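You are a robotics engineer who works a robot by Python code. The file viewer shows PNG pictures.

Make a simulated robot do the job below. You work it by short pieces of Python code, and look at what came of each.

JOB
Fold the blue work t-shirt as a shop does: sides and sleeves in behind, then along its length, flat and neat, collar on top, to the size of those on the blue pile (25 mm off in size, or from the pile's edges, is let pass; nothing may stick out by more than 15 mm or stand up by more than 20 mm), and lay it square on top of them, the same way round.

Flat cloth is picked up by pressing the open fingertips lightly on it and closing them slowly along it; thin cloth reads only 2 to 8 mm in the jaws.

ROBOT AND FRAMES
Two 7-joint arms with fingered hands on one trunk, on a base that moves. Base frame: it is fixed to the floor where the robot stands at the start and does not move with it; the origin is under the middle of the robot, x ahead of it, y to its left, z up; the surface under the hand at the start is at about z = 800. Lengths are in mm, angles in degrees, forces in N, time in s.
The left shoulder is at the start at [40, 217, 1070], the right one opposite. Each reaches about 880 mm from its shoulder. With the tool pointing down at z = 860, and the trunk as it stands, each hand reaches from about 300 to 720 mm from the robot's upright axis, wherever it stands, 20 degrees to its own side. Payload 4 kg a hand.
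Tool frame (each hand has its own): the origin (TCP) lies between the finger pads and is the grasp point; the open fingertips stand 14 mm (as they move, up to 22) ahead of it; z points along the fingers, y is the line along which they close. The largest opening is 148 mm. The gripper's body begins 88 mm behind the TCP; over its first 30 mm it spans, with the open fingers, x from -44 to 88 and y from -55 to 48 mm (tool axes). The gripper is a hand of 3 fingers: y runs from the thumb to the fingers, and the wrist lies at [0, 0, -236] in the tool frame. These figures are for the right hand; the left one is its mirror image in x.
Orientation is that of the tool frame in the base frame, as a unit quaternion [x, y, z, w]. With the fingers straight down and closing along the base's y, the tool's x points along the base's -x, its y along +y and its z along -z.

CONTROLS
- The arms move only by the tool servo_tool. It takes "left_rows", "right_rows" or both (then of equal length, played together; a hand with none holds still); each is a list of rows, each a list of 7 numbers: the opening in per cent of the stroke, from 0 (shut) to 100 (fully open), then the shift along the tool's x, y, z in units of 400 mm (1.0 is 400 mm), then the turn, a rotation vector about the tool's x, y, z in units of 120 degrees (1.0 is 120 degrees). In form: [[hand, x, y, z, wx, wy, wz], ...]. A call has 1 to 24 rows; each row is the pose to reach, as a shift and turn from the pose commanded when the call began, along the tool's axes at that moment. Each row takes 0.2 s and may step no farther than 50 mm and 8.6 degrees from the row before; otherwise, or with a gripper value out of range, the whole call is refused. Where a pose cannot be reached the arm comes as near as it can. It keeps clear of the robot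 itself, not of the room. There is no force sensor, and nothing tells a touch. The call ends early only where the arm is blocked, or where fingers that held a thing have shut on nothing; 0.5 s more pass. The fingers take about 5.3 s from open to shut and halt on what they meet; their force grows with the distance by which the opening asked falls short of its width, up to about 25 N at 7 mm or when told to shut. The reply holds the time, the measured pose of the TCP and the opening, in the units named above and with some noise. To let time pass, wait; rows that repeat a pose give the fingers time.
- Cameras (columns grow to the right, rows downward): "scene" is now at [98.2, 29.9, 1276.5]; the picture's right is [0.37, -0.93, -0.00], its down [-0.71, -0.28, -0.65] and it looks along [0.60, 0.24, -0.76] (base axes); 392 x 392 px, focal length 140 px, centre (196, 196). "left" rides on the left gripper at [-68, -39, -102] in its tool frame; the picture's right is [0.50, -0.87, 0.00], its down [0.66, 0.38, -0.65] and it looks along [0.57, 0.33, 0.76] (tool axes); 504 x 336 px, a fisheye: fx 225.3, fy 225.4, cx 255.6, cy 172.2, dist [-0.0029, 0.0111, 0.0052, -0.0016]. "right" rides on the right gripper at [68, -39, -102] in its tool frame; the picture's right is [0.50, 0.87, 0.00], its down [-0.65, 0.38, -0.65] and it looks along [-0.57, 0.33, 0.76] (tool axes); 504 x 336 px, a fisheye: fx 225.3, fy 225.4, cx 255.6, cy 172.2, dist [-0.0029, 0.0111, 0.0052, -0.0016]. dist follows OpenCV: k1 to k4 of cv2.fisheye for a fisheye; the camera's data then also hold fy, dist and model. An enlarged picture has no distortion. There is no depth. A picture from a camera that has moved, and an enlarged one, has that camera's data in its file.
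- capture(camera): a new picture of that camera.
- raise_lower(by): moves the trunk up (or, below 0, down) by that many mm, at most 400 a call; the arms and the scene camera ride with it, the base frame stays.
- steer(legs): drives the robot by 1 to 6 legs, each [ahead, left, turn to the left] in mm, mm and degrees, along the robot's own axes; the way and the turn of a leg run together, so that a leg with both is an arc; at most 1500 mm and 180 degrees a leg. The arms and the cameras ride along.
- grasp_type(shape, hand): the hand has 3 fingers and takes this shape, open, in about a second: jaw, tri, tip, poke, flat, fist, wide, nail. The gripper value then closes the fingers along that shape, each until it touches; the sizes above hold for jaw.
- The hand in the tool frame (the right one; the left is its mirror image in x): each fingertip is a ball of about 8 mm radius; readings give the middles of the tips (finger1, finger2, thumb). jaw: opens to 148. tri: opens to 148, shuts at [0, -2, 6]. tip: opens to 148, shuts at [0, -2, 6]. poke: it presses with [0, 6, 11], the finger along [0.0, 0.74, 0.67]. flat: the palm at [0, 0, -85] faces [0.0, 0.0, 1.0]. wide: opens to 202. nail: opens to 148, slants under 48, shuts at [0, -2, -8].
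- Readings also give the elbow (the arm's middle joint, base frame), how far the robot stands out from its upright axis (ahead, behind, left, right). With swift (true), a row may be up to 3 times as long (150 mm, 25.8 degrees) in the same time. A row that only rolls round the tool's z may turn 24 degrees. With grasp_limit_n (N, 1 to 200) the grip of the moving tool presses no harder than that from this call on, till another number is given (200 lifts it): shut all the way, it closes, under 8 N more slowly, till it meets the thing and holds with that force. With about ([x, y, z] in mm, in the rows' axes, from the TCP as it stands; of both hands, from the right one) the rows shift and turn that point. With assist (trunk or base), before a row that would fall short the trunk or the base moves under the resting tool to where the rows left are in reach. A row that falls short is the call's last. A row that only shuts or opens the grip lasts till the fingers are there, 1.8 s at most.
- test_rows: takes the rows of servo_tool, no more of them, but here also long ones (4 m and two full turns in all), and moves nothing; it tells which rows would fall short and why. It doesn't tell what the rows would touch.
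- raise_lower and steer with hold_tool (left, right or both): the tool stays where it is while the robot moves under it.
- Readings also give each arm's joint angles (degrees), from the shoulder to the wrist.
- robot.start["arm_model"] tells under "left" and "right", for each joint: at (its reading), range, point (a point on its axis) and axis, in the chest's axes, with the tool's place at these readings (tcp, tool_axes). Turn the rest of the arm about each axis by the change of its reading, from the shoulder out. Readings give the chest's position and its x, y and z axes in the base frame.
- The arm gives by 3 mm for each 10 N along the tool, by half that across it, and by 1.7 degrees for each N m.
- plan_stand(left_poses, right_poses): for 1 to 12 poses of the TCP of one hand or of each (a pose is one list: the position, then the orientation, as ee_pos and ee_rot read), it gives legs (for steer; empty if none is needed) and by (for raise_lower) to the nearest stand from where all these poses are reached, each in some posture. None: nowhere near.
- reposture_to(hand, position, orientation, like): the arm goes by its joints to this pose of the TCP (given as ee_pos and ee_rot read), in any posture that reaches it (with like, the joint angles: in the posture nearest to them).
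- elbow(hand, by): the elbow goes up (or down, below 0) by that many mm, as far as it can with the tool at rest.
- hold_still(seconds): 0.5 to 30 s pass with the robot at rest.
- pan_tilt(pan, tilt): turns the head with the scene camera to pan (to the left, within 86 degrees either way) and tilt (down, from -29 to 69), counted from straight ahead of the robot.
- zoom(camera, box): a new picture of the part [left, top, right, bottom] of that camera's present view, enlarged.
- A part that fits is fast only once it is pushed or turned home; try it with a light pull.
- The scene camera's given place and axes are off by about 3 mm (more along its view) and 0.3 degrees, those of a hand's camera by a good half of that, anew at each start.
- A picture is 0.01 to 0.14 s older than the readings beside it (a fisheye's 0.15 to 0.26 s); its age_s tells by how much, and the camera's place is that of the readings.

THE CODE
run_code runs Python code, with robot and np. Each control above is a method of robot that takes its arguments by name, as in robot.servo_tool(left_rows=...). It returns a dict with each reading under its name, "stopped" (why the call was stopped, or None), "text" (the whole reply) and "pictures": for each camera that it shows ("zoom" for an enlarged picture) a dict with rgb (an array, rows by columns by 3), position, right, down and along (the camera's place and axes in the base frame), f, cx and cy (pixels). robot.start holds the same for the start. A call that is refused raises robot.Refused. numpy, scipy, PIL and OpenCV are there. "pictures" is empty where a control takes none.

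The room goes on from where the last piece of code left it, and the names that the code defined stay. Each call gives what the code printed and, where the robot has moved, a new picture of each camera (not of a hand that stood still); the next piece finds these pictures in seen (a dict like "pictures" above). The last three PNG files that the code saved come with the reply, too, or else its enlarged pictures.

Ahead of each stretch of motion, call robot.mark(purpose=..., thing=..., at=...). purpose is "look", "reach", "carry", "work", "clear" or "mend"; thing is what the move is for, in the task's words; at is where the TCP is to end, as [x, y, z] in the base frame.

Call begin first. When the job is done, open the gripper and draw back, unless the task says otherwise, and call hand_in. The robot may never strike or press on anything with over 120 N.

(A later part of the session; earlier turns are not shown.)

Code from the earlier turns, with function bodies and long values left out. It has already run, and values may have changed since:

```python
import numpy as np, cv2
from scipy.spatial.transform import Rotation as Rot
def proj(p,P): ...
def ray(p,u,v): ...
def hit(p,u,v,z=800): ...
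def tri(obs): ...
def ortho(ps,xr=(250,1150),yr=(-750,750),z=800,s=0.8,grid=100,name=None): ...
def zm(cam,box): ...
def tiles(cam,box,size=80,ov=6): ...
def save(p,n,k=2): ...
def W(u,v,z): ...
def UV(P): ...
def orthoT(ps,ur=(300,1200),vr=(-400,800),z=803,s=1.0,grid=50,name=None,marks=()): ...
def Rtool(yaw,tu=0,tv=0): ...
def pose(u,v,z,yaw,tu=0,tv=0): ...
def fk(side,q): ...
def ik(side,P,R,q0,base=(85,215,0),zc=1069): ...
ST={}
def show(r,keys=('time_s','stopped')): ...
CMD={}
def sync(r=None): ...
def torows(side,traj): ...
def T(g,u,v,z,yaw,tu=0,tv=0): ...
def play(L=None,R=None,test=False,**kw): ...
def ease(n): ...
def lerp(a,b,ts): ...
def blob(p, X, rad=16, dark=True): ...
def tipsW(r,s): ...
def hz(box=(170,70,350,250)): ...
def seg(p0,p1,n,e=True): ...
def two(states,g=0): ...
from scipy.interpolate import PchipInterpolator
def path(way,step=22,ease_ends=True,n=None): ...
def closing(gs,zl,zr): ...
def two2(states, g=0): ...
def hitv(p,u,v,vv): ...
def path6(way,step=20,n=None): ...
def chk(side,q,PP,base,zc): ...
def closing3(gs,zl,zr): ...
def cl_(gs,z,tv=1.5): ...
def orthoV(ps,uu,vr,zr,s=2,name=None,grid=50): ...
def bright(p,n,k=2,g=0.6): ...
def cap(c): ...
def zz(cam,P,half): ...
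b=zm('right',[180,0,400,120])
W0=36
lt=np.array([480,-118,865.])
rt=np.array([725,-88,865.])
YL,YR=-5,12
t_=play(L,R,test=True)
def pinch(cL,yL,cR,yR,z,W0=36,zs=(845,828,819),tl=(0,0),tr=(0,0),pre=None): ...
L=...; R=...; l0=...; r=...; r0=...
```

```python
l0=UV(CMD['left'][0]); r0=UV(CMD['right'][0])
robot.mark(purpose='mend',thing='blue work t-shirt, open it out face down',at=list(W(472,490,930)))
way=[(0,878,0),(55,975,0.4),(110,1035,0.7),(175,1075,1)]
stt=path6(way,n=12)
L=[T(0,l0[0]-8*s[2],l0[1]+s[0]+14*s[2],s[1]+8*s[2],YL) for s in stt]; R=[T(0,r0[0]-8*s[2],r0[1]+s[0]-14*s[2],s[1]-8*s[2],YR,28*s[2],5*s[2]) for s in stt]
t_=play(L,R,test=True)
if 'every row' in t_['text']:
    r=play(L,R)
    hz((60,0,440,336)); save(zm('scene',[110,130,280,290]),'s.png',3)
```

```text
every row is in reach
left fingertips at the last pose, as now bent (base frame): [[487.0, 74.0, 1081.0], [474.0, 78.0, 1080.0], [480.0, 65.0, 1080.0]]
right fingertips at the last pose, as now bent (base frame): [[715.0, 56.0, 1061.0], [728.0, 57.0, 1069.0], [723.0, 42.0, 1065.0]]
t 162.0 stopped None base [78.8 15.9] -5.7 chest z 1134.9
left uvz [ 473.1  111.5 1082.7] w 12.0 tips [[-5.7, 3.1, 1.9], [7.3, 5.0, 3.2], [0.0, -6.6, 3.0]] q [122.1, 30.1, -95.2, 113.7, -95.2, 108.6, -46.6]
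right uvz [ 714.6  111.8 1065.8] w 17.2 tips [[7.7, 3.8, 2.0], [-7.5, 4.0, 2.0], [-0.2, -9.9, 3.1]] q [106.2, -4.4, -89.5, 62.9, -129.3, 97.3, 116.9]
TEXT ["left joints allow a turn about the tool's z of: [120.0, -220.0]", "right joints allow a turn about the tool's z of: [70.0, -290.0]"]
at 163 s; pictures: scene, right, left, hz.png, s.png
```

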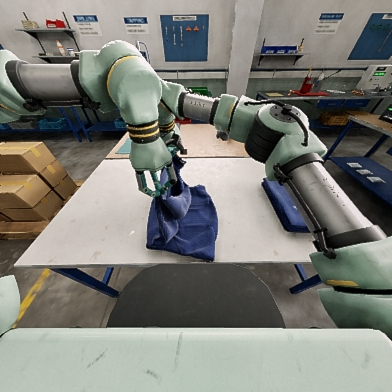

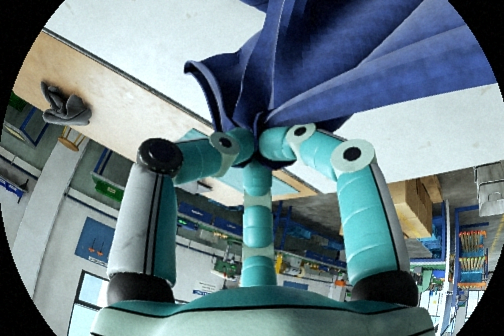

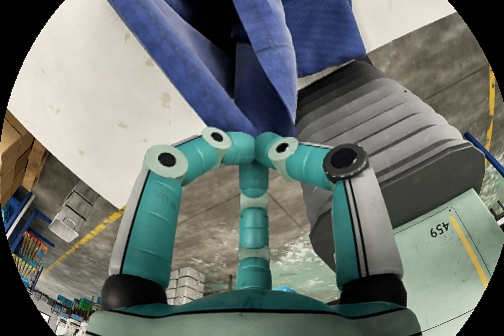

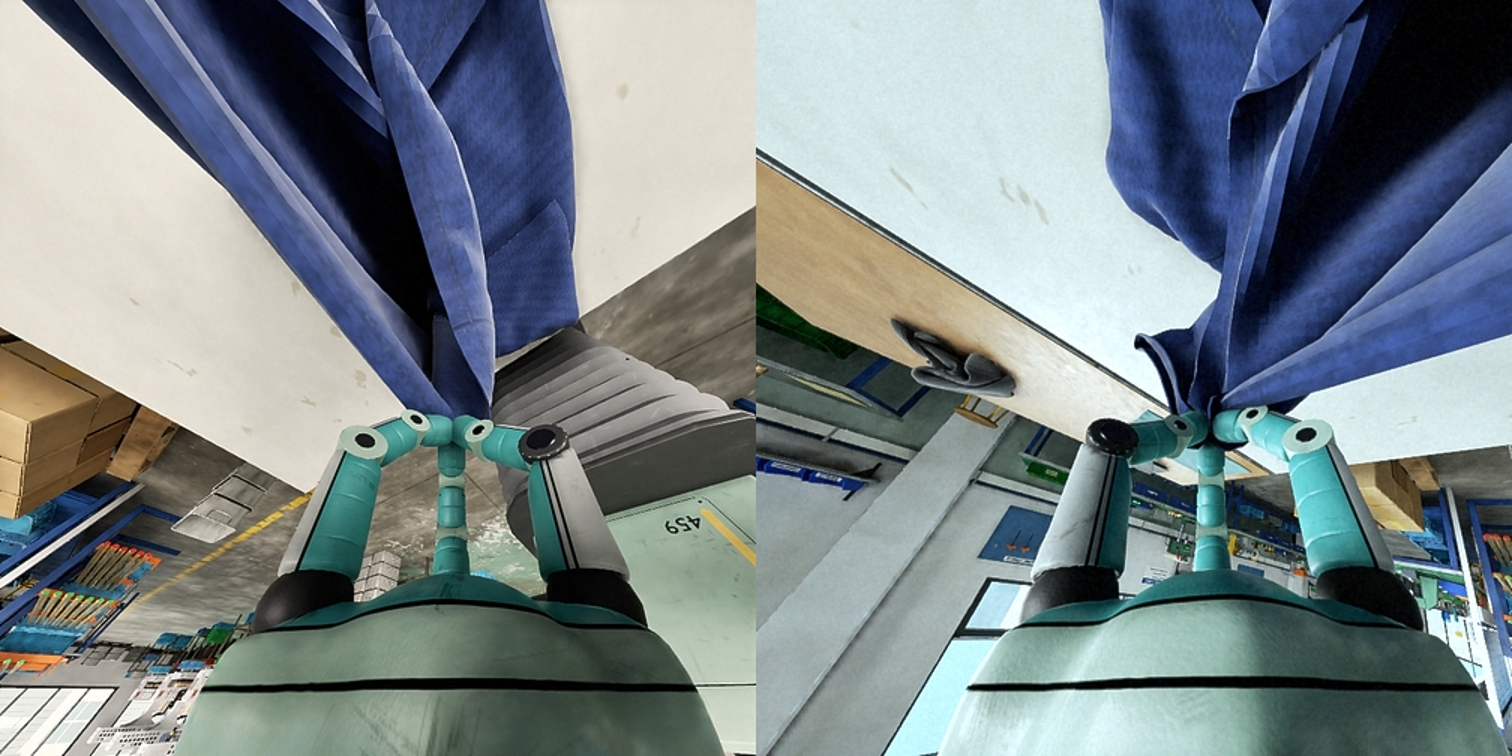

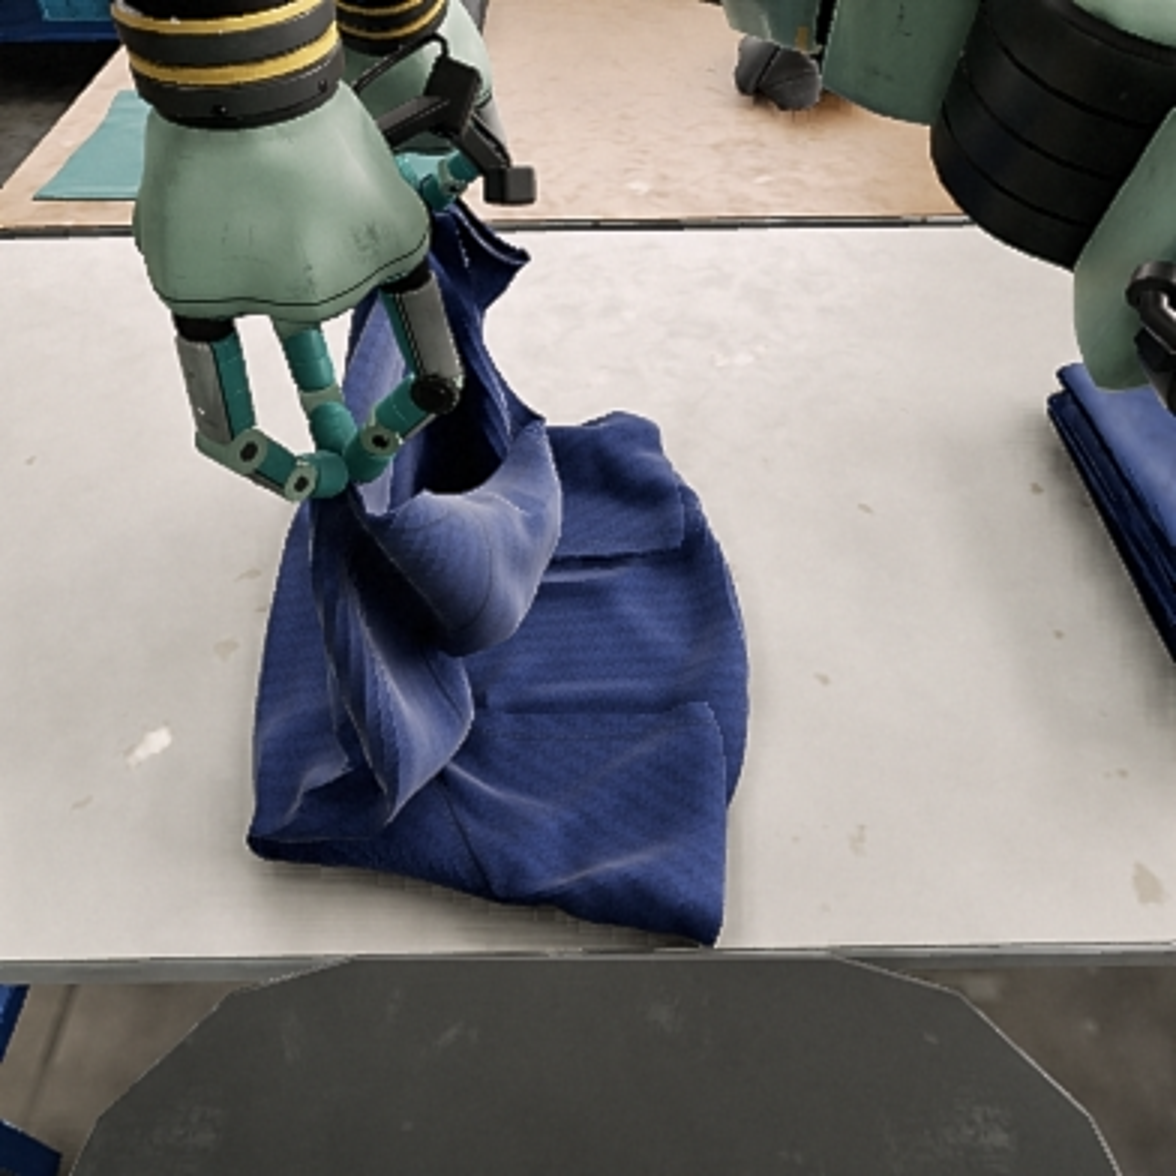

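```python
r=robot.steer(legs=[[-2,330,0.5]]); show(r); sync()
save(zm('scene',[130,130,330,290]),'s.png',3)
```

```text
t 164.8 stopped None base [ 81.9 345.8] -5.6 chest z 1134.9
left uvz [ 476.9  448.  1082.8] w 12.0 tips [[-5.7, 3.1, 1.9], [7.3, 5.0, 3.2], [0.0, -6.6, 3.0]] q [122.1, 29.5, -95.1, 113.3, -95.1, 108.7, -46.4]
right uvz [ 718.1  449.5 1065.7] w 17.2 tips [[7.7, 3.8, 2.0], [-7.5, 4.0, 2.0], [-0.2, -9.9, 3.1]] q [106.2, -4.1, -89.5, 63.2, -129.3, 97.6, 117.2]
at 165 s; pictures: scene, right, left, s.png
```

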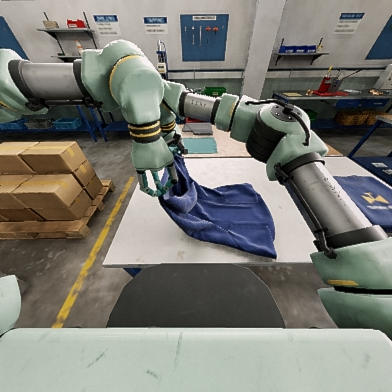

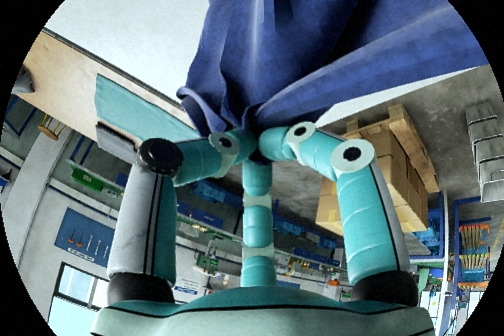

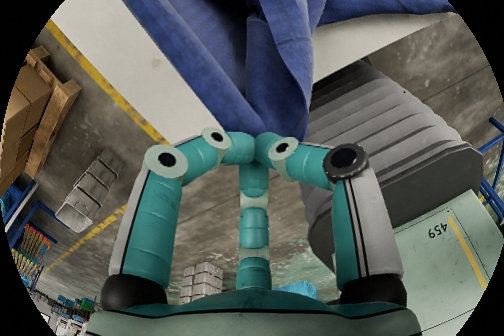

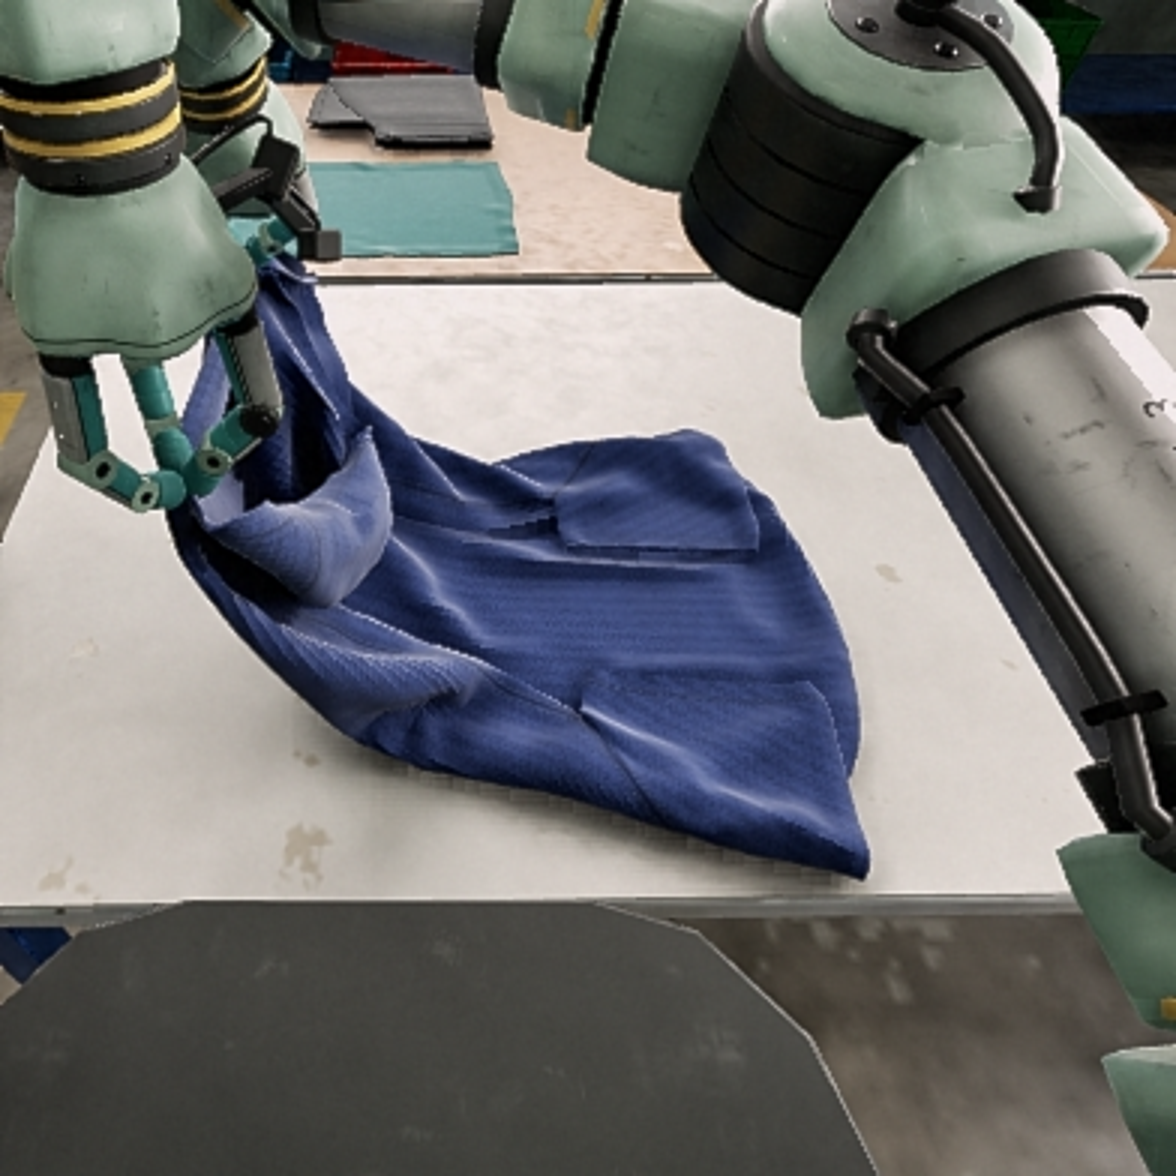

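```python
print(CMD)
p=cap('scene'); save(p,'s.png',2)
```

```text
{'left': (array([ 512. ,  407.4, 1082.8]), Rotation.from_matrix(array([[-1. ,  0.2, -0. ],
                            [ 0.2,  1. , -0. ],
                            [ 0. , -0. , -1. ]]))), 'right': (array([ 752.5,  389.1, 1065.7]), Rotation.from_matrix(array([[-0.9, -0.1,  0.5],
                            [-0.1,  1. ,  0. ],
                            [-0.5, -0. , -0.9]])))}
at 166 s; pictures: s.png
```

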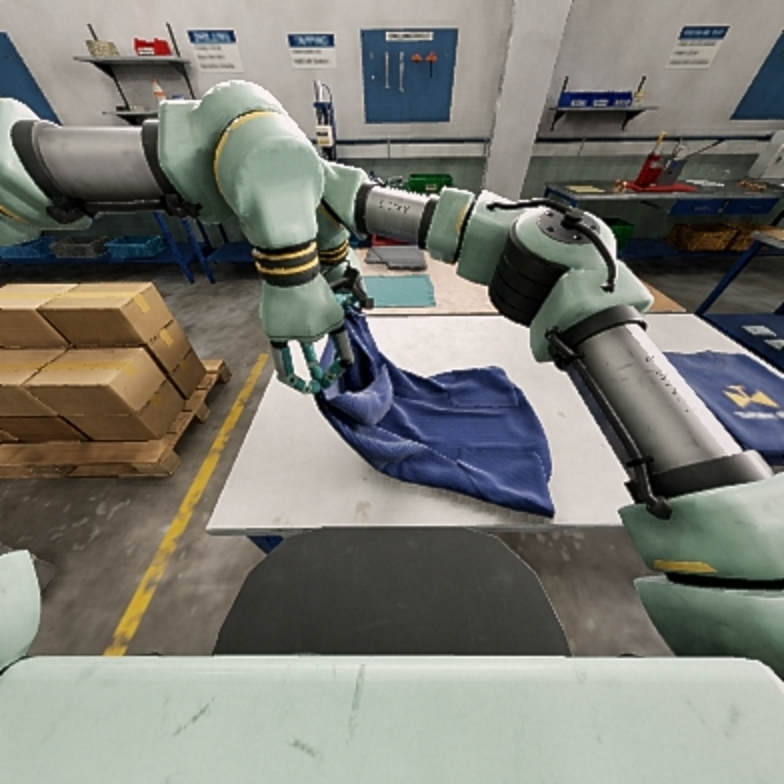

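```python
z=zm('scene',[140,135,295,290]); save(z,'z.png',2)
pl=cap('left'); pr=cap('right'); save(pl,'l.png',2); save(pr,'r.png',2)
```

```text
at 166 s; pictures: z.png, l.png, r.png
```

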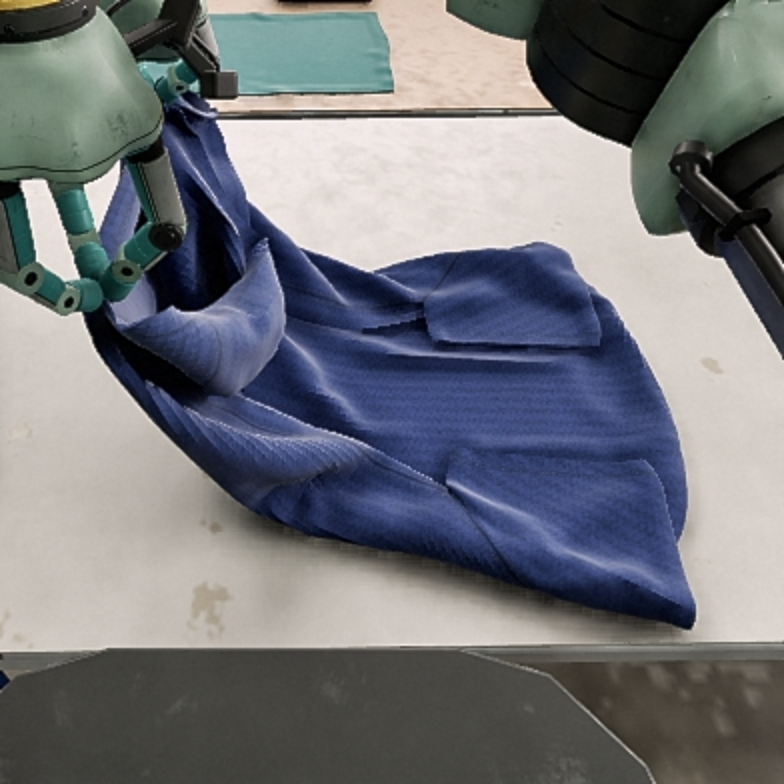

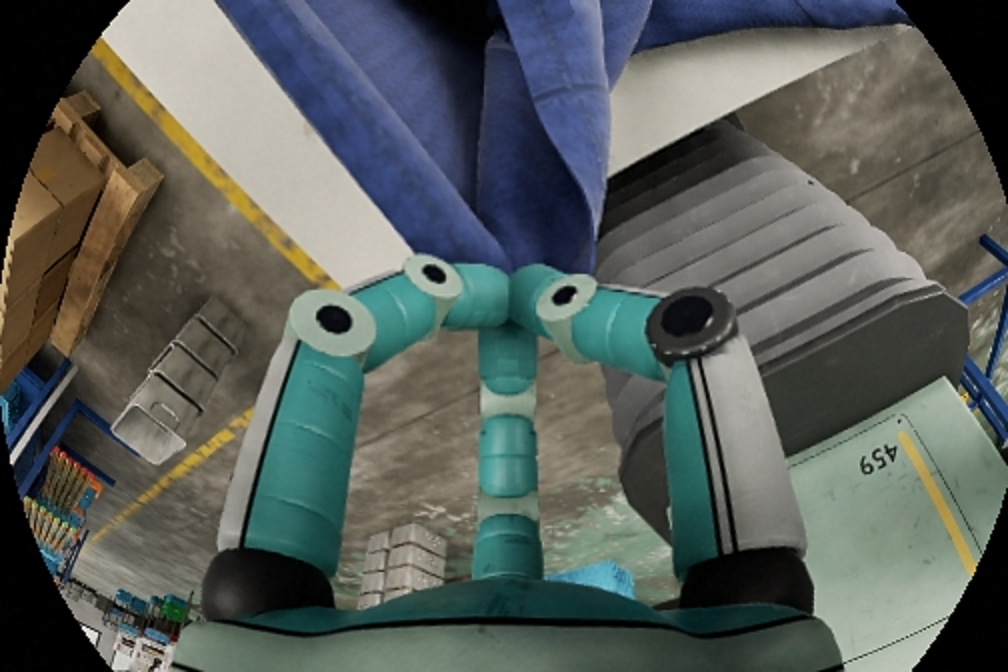

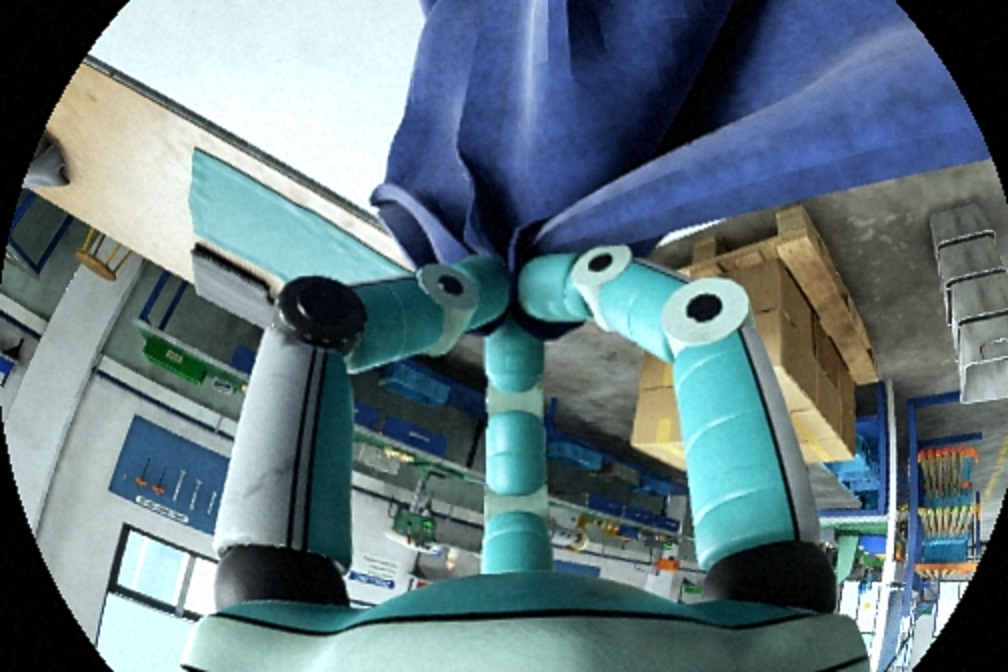

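```python
robot.mark(purpose="mend", thing="blue work t-shirt: lay the hem out flat", at=[float(x) for x in W(477,625,830)])
r=robot.steer(legs=[[0,100,0]], hold_tool="both"); show(r); sync()
print(r['text'])
print(UV(CMD['left'][0]),UV(CMD['right'][0]))
```

```text
t 169.1 stopped None base [ 85.9 449.2] -5.2 chest z 1134.9
left uvz [ 476.8  444.5 1083.1] w 12.0 tips [[-5.7, 3.1, 1.9], [7.3, 5.0, 3.2], [0.0, -6.6, 3.0]] q [120.2, 14.5, -92.5, 104.2, -94.5, 106.8, -39.3]
right uvz [ 717.3  446.  1066.1] w 17.2 tips [[7.7, 3.8, 2.0], [-7.5, 4.0, 2.0], [-0.2, -9.9, 3.1]] q [106.3, 11.4, -89.6, 79.3, -129.3, 97.7, 117.7]
time_s: 169.1
left_ee_pos: [511.6, 403.9, 1083.1]
left_ee_rot: [0.082, 0.997, 0.001, -0.002]
left_gripper_width: 12.0
left_shape: jaw
left_fingertips: [[-5.7, 3.1, 1.9], [7.3, 5.0, 3.2], [0.0, -6.6, 3.0]]
left_joint angles: [120.2, 14.5, -92.5, 104.2, -94.5, 106.8, -39.3]
left_elbow: [499.0, 684.0, 1316.0]
right_ee_pos: [751.4, 385.7, 1066.1]
right_ee_rot: [-0.053, 0.968, 0.006, 0.245]
right_gripper_width: 17.2
right_shape: jaw
right_fingertips: [[7.7, 3.8, 2.0], [-7.5, 4.0, 2.0], [-0.2, -9.9, 3.1]]
right_joint angles: [106.3, 11.4, -89.6, 79.3, -129.3, 97.7, 117.7]
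right_elbow: [484.0, 145.0, 1238.0]
trunk travel left (down, up): [-306.0, 200.0]
robot x, y, heading: [122.4, 440.7, -5.2]
stands out: [660.0, 280.0, 330.0, 320.0]
chest position: [126.8, 439.0, 1134.9]
chest axes: [[0.9954, -0.0958, -0.005], [0.0958, 0.9954, 0.0002], [0.0049, -0.0007, 1.0]]
head pan, tilt: [-0.1, 44.9]
[ 476.8  444.5 1083.1] [ 717.3  446.  1066.1]
at 169 s; pictures: scene, right, left
```

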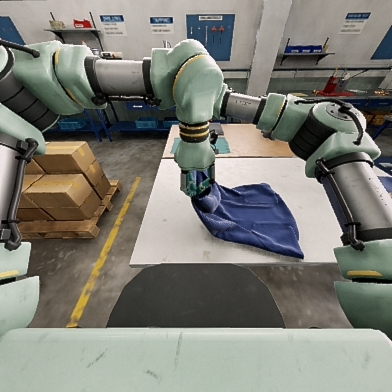

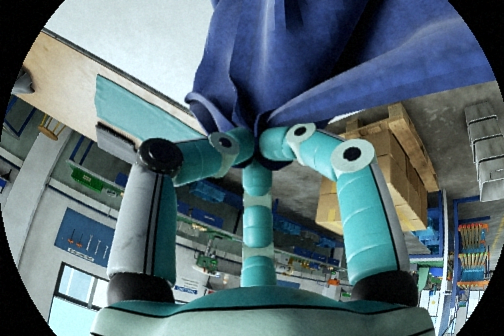

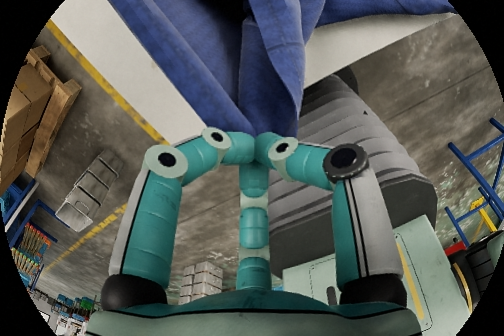

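```python
wl=path6([[445,1083,477,-5,0,0],[540,1010,477,-5,0,6],[605,915,477,-5,0,12],[632,835,477,-5,0,15]],n=14)
wr=path6([[446,1066,717,12,28,5],[540,1000,718,12,27,12],[605,910,719,12,26,17],[632,835,719,12,25,20]],n=14)
L=[T(0,p[2],p[0],p[1],p[3],p[4],p[5]) for p in wl]; R=[T(0,p[2],p[0],p[1],p[3],p[4],p[5]) for p in wr]
r=play(L,R,test=True)
```

```text
every row is in reach
left fingertips at the last pose, as now bent (base frame): [[534.0, 594.0, 833.0], [521.0, 599.0, 833.0], [527.0, 586.0, 830.0]]
right fingertips at the last pose, as now bent (base frame): [[762.0, 577.0, 831.0], [777.0, 576.0, 838.0], [771.0, 564.0, 830.0]]
at 169 s; pictures: scene
```

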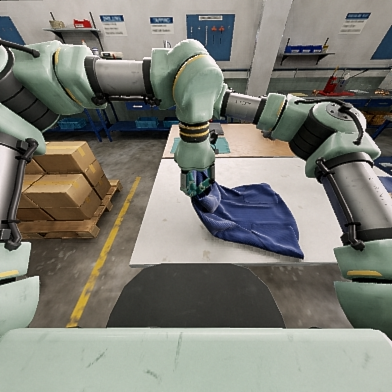

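```python
r=play(L,R)
ps=tiles('scene',[90,150,310,270],size=80)
orthoT(ps,ur=(330,900),vr=(-150,720),z=805,s=1.2,name='o.png')
z=zm('scene',[100,110,300,310]); save(z,'z.png',2)
```

```text
t 172.5 stopped None base [ 85.8 449.2] -5.2 chest z 1134.9
left uvz [476.9 633.  834.5] w 12.0 tips [[-5.7, 3.1, 1.9], [7.3, 5.0, 3.2], [0.0, -6.6, 3.0]] q [100.9, 30.9, -119.0, 124.2, -124.3, 96.3, -31.2]
right uvz [719.5 633.5 834.5] w 17.2 tips [[7.7, 3.8, 2.0], [-7.5, 4.0, 2.0], [-0.2, -9.9, 3.1]] q [77.0, -10.4, -86.4, 54.8, -140.2, 70.4, 132.0]
TEXT ["left joints allow a turn about the tool's z of: [150.0, -240.0]", "right joints allow a turn about the tool's z of: [50.0, -310.0]"]
at 173 s; pictures: scene, right, left, o.png, z.png
```

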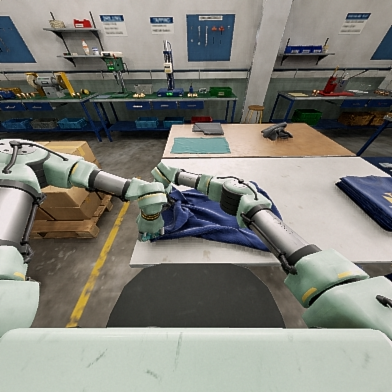

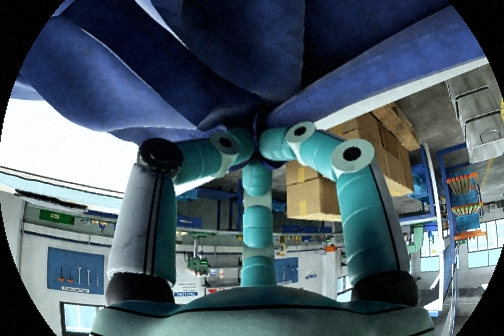

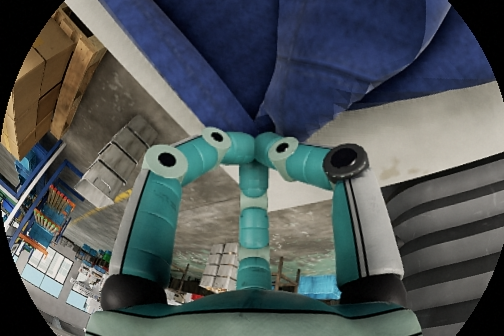

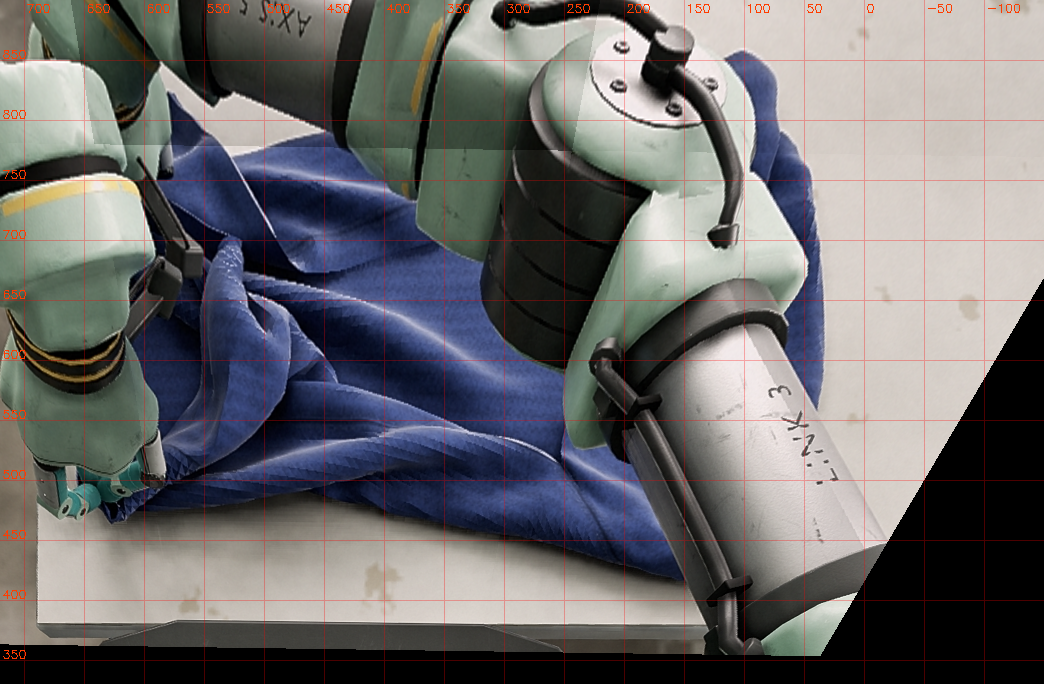

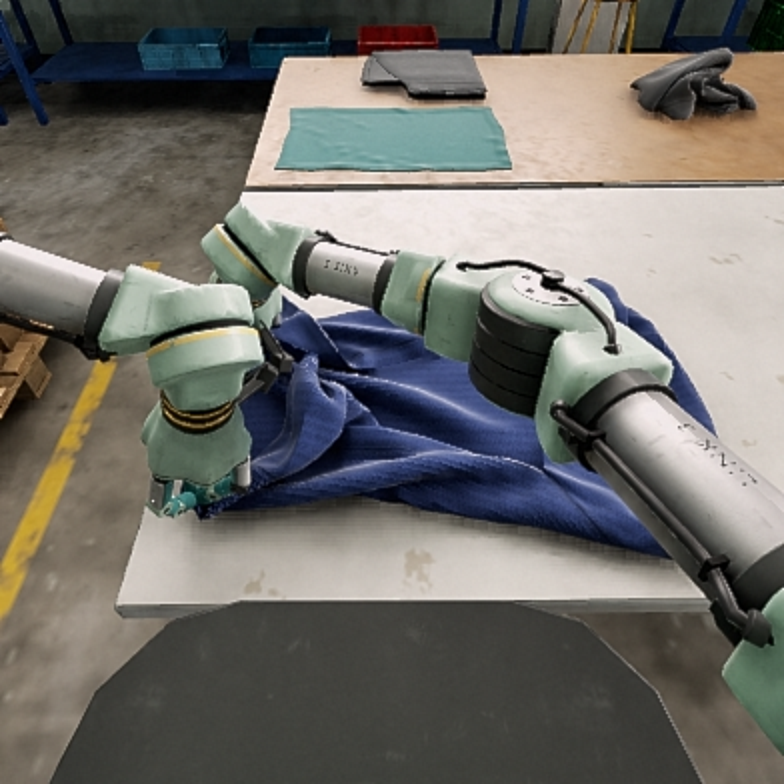

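```python
robot.mark(purpose="clear", thing="blue work t-shirt", at=[float(x) for x in W(450,740,1000)])
L=[T(g,477,632+i*1.5,835-min(i,3)*3,-5,0,15) for i,g in enumerate([8,12,16,20,24,26])]
R=[T(g,719,632+i*1.5,835-min(i,3)*3,12,25,20) for i,g in enumerate([12,16,20,24,28,30])]
def via(way,n):
    way=np.array(way,float); s=np.r_[0,np.cumsum(np.linalg.norm(np.diff(way[:,1:4],axis=0),axis=1)+1e-3)]
    f=PchipInterpolator(s,way); return [T(*p) for p in f(ease(n)*s[-1])]
L+=via([[26,477,639.5,826,-5,0,15],[28,477,648,880,-5,0,12],[36,450,760,1000,-5,0,0]],18)
R+=via([[30,719,639.5,826,12,25,20],[32,719,640,890,12,25,18],[36,700,520,1010,10,22,8],[36,660,300,1080,5,15,0]],18)
r=play(L,R,test=True)
```

```text
every row is in reach
left fingertips at the last pose, as now bent (base frame): [[517.0, 724.0, 997.0], [504.0, 728.0, 996.0], [510.0, 715.0, 996.0]]
right fingertips at the last pose, as now bent (base frame): [[676.0, 250.0, 1076.0], [691.0, 249.0, 1080.0], [684.0, 236.0, 1077.0]]
at 173 s; pictures: scene
```

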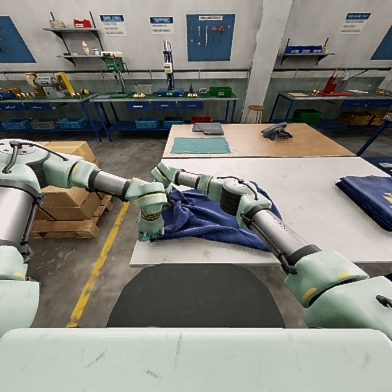

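```python
r=play(L,R)
ps=tiles('scene',[130,150,310,270],size=70)
orthoT(ps,ur=(330,900),vr=(-100,720),z=805,s=1.3,name='o.png')
z=zm('scene',[130,120,300,290]); save(z,'z.png',2)
```

```text
t 178.1 stopped None base [ 85.8 449.2] -5.2 chest z 1134.9
left uvz [449.6 761.2 998.8] w 50.4 tips [[-29.7, 16.7, 7.2], [28.5, 16.7, 6.6], [-0.2, -34.2, 5.3]] q [128.2, 65.7, -115.4, 127.8, -107.0, 107.8, -70.4]
right uvz [ 659.9  301.  1080. ] w 52.3 tips [[30.2, 17.3, 6.7], [-29.9, 16.8, 6.2], [0.1, -33.8, 6.1]] q [111.5, 28.6, -91.8, 88.0, -120.4, 111.1, 107.5]
TEXT ["left joints allow a turn about the tool's z of: [100.0, -250.0]", "right joints allow a turn about the tool's z of: [90.0, -280.0]"]
at 178 s; pictures: scene, right, left, o.png, z.png
```

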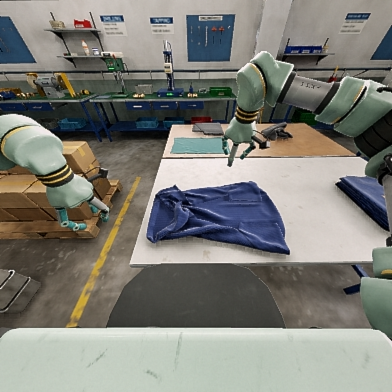

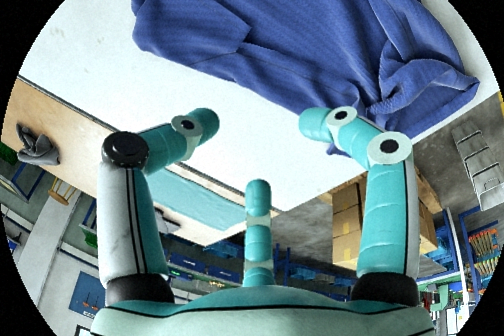

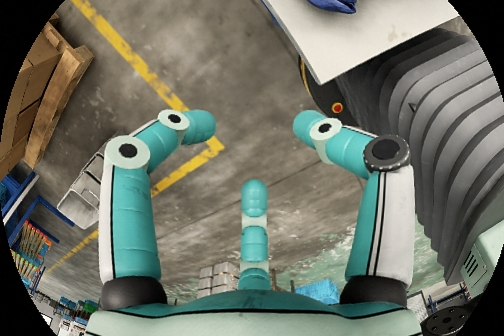

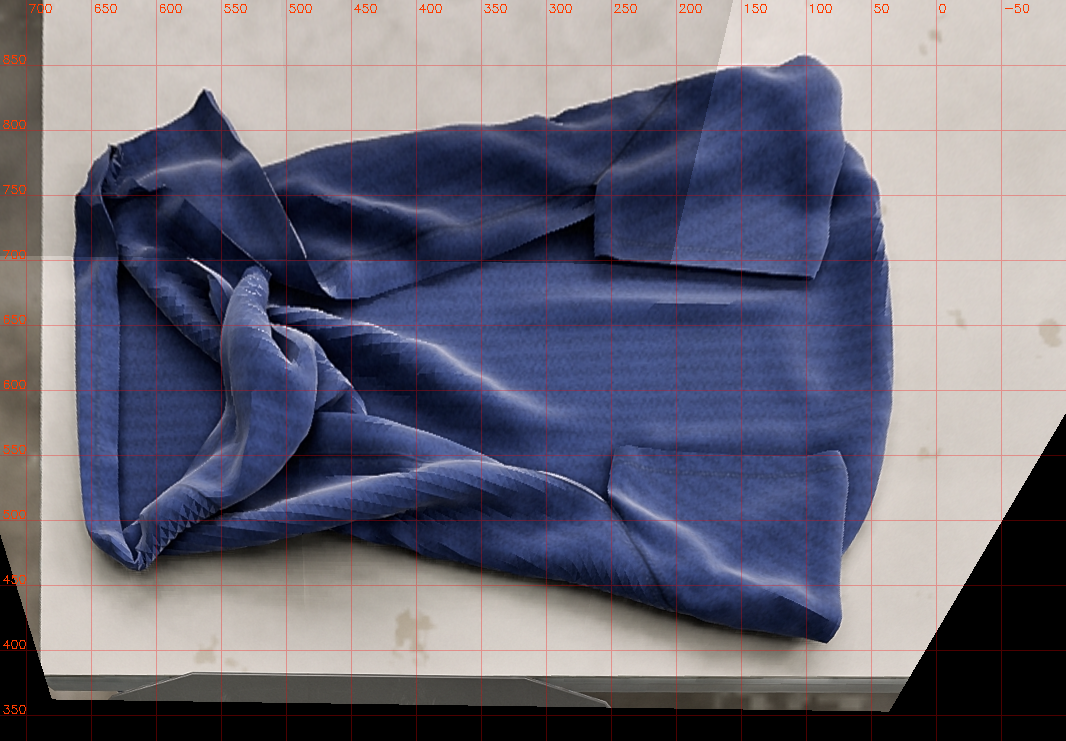

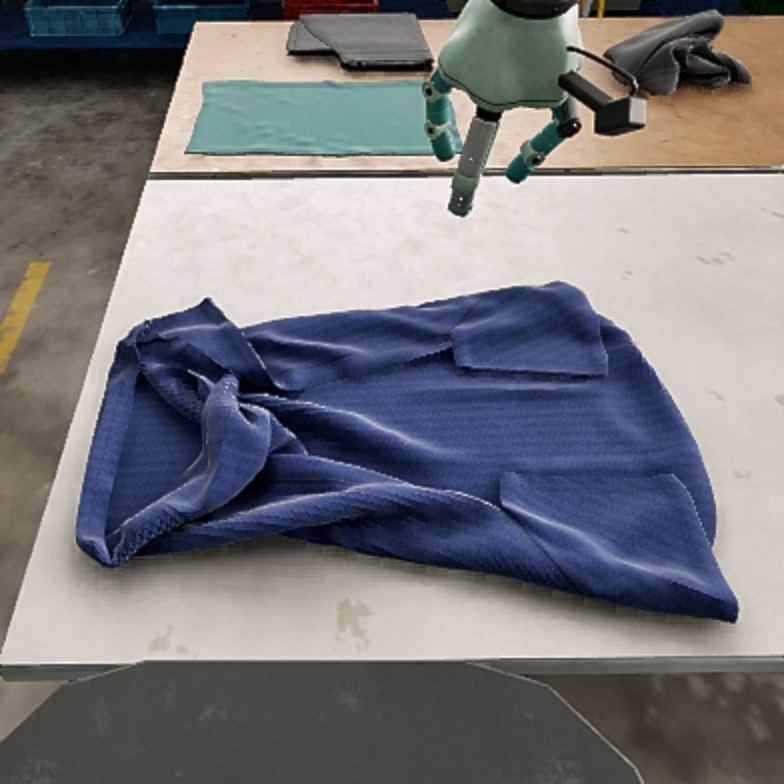

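```python
pl=cap('left'); save(pl,'l.png',2)
z=zm('left',[240,0,440,200]); save(z,'z.png',2)
p=cap('scene')
for px in [(119,182),(105,222),(100,236),(75,238),(138,178),(75,325)]:
    print(px, UV(hit(p,px[0],px[1],0)).round())
print(UV(p['position']), UV(pl['position']))
print(robot.start['arm_model']['left'])
```

```text
(119, 182) [1845. 1580.    0.]
(105, 222) [1127. 1474.    0.]
(100, 236) [ 951. 1448.    0.]
(75, 238) [ 931. 1698.    0.]
(138, 178) [1938. 1321.    0.]
(75, 325) [ 256. 1302.    0.]
[ 191.9  447.7 1348.3] [ 513.6  716.2 1101.1]
{'at': [126.08, 45.26, -113.23, 78.46, -108.58, 121.67, -102.04], 'range': [[-66.0, 170.0], [-23.0, 147.0], [-147.0, 147.0], [2.0, 144.0], [-164.0, 164.0], [-164.0, 164.0], [-172.0, 172.0]], 'point': [[35.0, 145.1, 1.2], [35.0, 215.3, 1.2], [97.2, 293.1, 47.0], [265.0, 455.1, 156.0], [353.3, 436.1, 181.2], [515.3, 343.2, 209.7], [515.8, 343.3, 154.7]], 'axis': [[0.0, -1.0, -0.0012], [-0.5926, -0.001, 0.8055], [-0.567, -0.7098, -0.418], [0.3188, 0.2788, -0.9059], [-0.8576, 0.4919, -0.1505], [-0.1856, 0.8461, 0.4996], [-0.0088, -0.0013, 1.0]], 'slides': [False, False, False, False, False, False, False], 'tcp': [517.4, 343.5, -26.0], 'tool_axes': [[-1.0, -0.0006, -0.0088], [-0.0006, 1.0, 0.0013], [0.0088, 0.0013, -1.0]]}
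at 178 s; pictures: l.png, z.png
```

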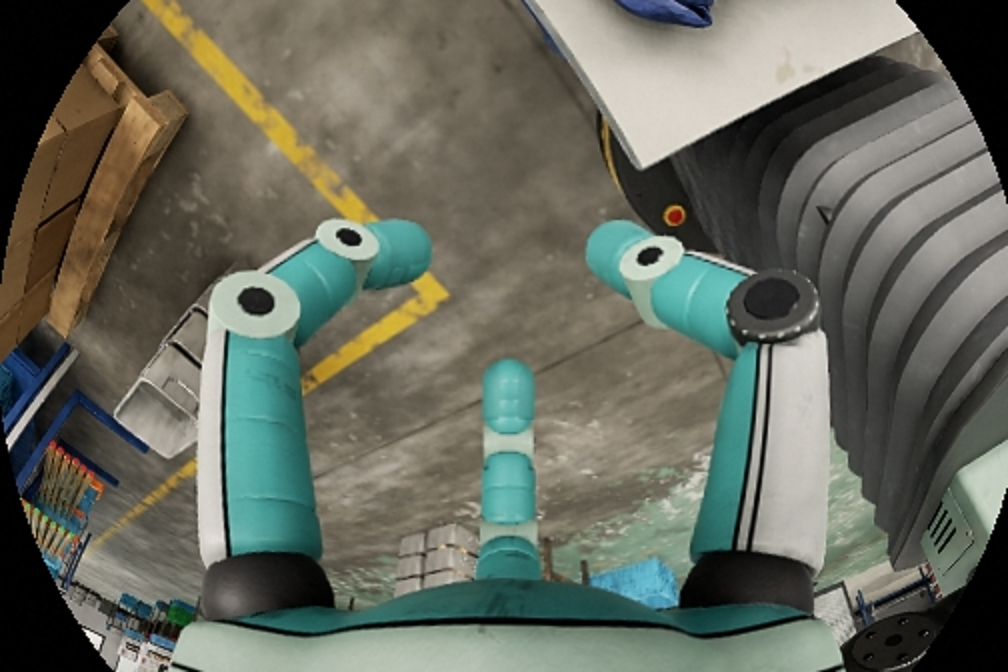

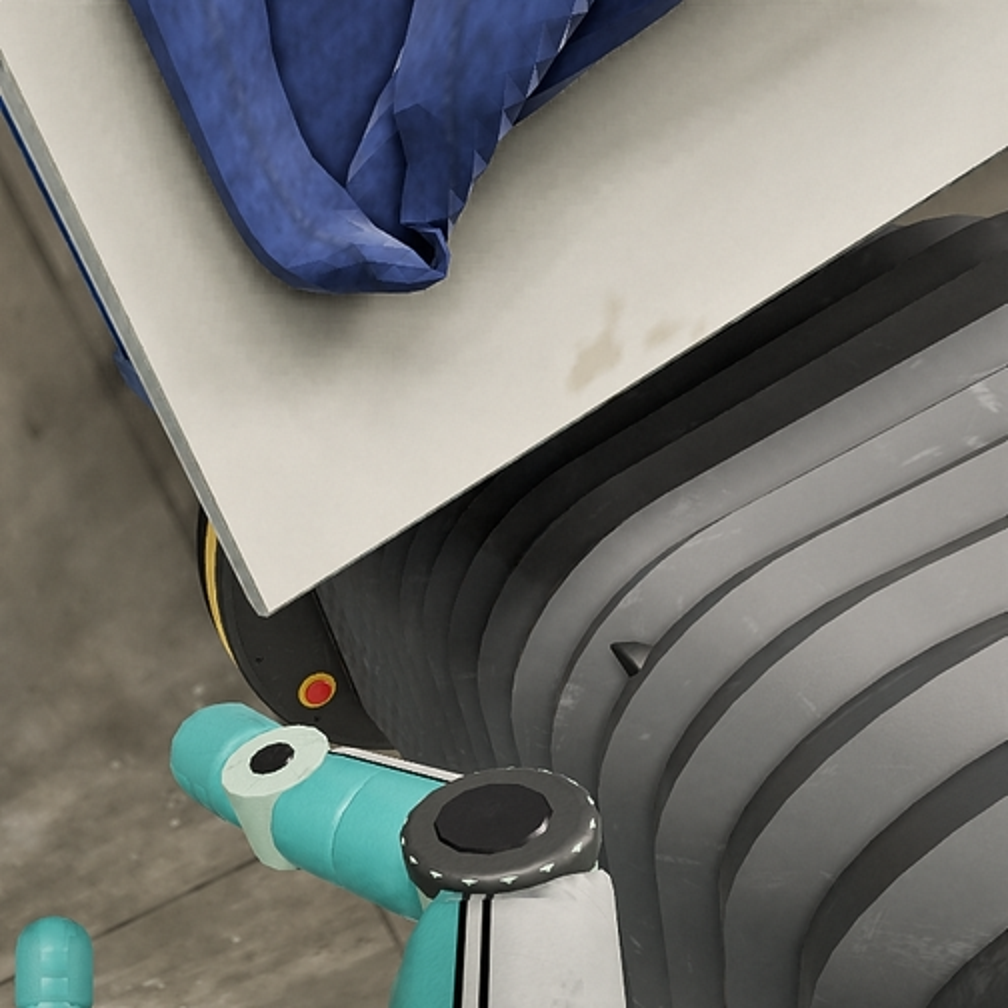

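```python
print(z['rgb'].shape)
k=z['rgb'].shape[0]/1008
for zz_ in (770,600,400,100):
    print('leg',zz_,UV(hit(z,118*k,350*k,zz_)).round(),UV(hit(z,138*k,398*k,zz_)).round())
for zz_ in (150,250,350):
    print('base',zz_,[ (UV(hit(z,a*k,b*k,zz_))[:2]-[86,449]).round().tolist() for a,b in ((197,520),(200,580),(235,665),(290,722),(380,750))])
r=ST['r']; qL=np.array(r['left_joint angles']); qR=np.array(r['right_joint angles'])
for hd in (20,28):
    print('heading',hd)
    B=(75,240,hd)
    chk('right',qR,[pose(810,85,900,0,4,0),pose(810,85,814,0,4,0),pose(820,280,1000,0,20,0),pose(827,90,900,0,15,0),pose(827,60,825,0,15,0)],B,1100)
    chk('left',qL,[pose(440,80,900,0),pose(440,80,814,0),pose(450,280,1000,0),pose(457,90,900,0),pose(457,60,825,0)],B,1100)
```

```text
(504, 504, 3)
leg 770 [493. 703. 770.] [476. 704. 770.]
leg 600 [483. 696. 600.] [457. 698. 600.]
leg 400 [471. 689. 400.] [434. 691. 400.]
leg 100 [452. 677. 100.] [400. 681. 100.]
base 150 [[169.0, 236.0], [102.0, 266.0], [-32.0, 277.0], [-164.0, 247.0], [-292.0, 148.0]]
base 250 [[196.0, 239.0], [136.0, 266.0], [16.0, 276.0], [-101.0, 249.0], [-216.0, 161.0]]
base 350 [[223.0, 242.0], [170.0, 266.0], [65.0, 275.0], [-39.0, 251.0], [-141.0, 173.0]]
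heading 20
right [810.  85. 900.] [  96.2   38.8  -97.8   51.5 -119.1  105.1   89.3] 0.0
right [810.  85. 814.] [  86.6   38.6  -95.    50.9 -118.5   95.5   93.8] 0.0
right [ 820.  280. 1000.] [ 103.4   19.1  -95.9   50.6 -126.5  102.   109.6] 0.0
right [827.  90. 900.] [  95.2   43.5  -95.6   64.1 -123.8   94.2  103.1] 0.0
right [827.  60. 825.] [  86.7   46.4  -94.1   64.  -123.4   85.1  105. ] 0.0
left [440.  80. 900.] [  97.4  -21.   -90.    89.1 -113.3   97.8  -29.9] 49.9
left [440.  80. 814.] [  78.   -21.   -90.    88.6 -135.6  106.7  -34.7] 49.4
left [ 450.  280. 1000.] [ 101.7   -0.8  -77.9   99.5 -118.9  123.4  -50.1] 0.0
left [457.  90. 900.] [  97.   -21.   -90.    86.  -114.2   99.4  -33.6] 43.9
left [457.  60. 825.] [  80.6  -21.   -90.    86.6 -131.4  102.3  -34.5] 67.1
heading 28
right [810.  85. 900.] [  98.3   53.3  -99.3   63.4 -120.1  105.2   94.5] 0.0
right [810.  85. 814.] [  87.4   53.1  -96.5   62.8 -118.2   94.2   99.8] 0.0
right [ 820.  280. 1000.] [ 105.5   33.2  -97.9   64.1 -128.2  103.9  115.7] 0.0
right [827.  90. 900.] [  97.7   57.   -98.3   73.8 -124.5   94.5  107.1] 0.0
right [827.  60. 825.] [  88.3   60.   -97.2   73.4 -122.9   83.8  109.7] 0.0
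left [440.  80. 900.] [  98.   -21.   -90.    93.6 -110.7   91.2  -30.5] 87.3
left [440.  80. 814.] [  75.6  -21.   -90.    93.  -136.3  103.3  -36.9] 86.3
left [ 450.  280. 1000.] [ 102.8   -8.8  -78.4   93.1 -118.6  122.1  -56. ] 0.0
left [457.  90. 900.] [  97.5  -21.   -90.    90.9 -111.5   92.6  -33.8] 82.1
left [457.  60. 825.] [  78.3  -21.   -90.    91.5 -132.1   98.6  -36.1] 104.9
at 178 s; pictures: none, as the robot has not moved
```

```python
def err(side,p,B,zc,q=None):
    q0=(qL if side=='left' else qR) if q is None else q
    q_,e_=ik(side,p[:3],Rot.from_quat(p[3:]),q0,B,zc); return q_,e_
for hd in (10,15,20,25):
    print('heading',hd)
    for dv in (-150,-100,-50,0,50,100,150,200):
        B=(85,85-dv,hd)
        a=err('right',pose(810,85,814,0,5,0),B,1100); b=err('left',pose(440,80,814,0),B,1100)
        c=err('right',pose(827,85,950,0,20,0),B,1100); d=err('left',pose(457,80,950,0),B,1100)
        print(dv,'R',round(a[1]),'el',round(a[0][3]),'L',round(b[1]),'q2',round(b[0][1]),'| air R',round(c[1]),round(c[0][3]),'L',round(d[1]),round(d[0][1]))
ps=tiles('scene',[235,172,300,262],size=48)
orthoT(ps,ur=(360,880),vr=(0,300),z=812,s=2,grid=25,name='o.png',marks=[(440,80),(810,85)])
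```

```text
heading 10
-150 R 0 el 37 L 0 q2 -21 | air R 0 60 L 0 -20
-100 R 0 el 31 L 0 q2 -13 | air R 0 57 L 0 -12
-50 R 0 el 12 L 0 q2 -6 | air R 0 51 L 0 -5
0 R 11 el 11 L 0 q2 2 | air R 0 43 L 0 3
50 R 25 el 11 L 0 q2 10 | air R 0 27 L 0 11
100 R 41 el 11 L 0 q2 18 | air R 12 11 L 0 19
150 R 60 el 11 L 0 q2 26 | air R 32 11 L 0 27
200 R 80 el 11 L 0 q2 34 | air R 53 11 L 0 34
heading 15
-150 R 0 el 49 L 21 q2 -21 | air R 0 67 L 21 -21
-100 R 0 el 45 L 0 q2 -18 | air R 0 65 L 0 -17
-50 R 0 el 39 L 0 q2 -10 | air R 0 60 L 0 -10
0 R 0 el 25 L 0 q2 -3 | air R 0 54 L 0 -2
50 R 10 el 11 L 0 q2 5 | air R 0 43 L 0 6
100 R 26 el 11 L 0 q2 13 | air R 0 24 L 0 13
150 R 44 el 11 L 0 q2 21 | air R 17 11 L 0 21
200 R 65 el 11 L 0 q2 29 | air R 38 11 L 0 28
heading 20
-150 R 0 el 58 L 45 q2 -21 | air R 0 74 L 45 -21
-100 R 0 el 55 L 6 q2 -21 | air R 0 72 L 6 -21
-50 R 0 el 50 L 0 q2 -15 | air R 0 68 L 0 -14
0 R 0 el 42 L 0 q2 -8 | air R 0 62 L 0 -7
50 R 0 el 28 L 0 q2 0 | air R 0 54 L 0 1
100 R 11 el 11 L 0 q2 8 | air R 0 42 L 0 8
150 R 29 el 11 L 0 q2 15 | air R 1 11 L 0 15
200 R 50 el 11 L 0 q2 23 | air R 23 11 L 0 23
heading 25
-150 R 0 el 65 L 68 q2 -21 | air R 0 79 L 68 -21
-100 R 0 el 63 L 29 q2 -21 | air R 0 78 L 30 -21
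-50 R 0 el 59 L 0 q2 -20 | air R 0 74 L 0 -19
0 R 0 el 53 L 0 q2 -12 | air R 0 69 L 0 -12
50 R 0 el 44 L 0 q2 -5 | air R 0 63 L 0 -4
100 R 0 el 26 L 0 q2 3 | air R 0 53 L 0 3
150 R 14 el 11 L 0 q2 10 | air R 0 38 L 0 10
200 R 35 el 11 L 0 q2 17 | air R 8 11 L 0 17
at 178 s; pictures: o.png
```

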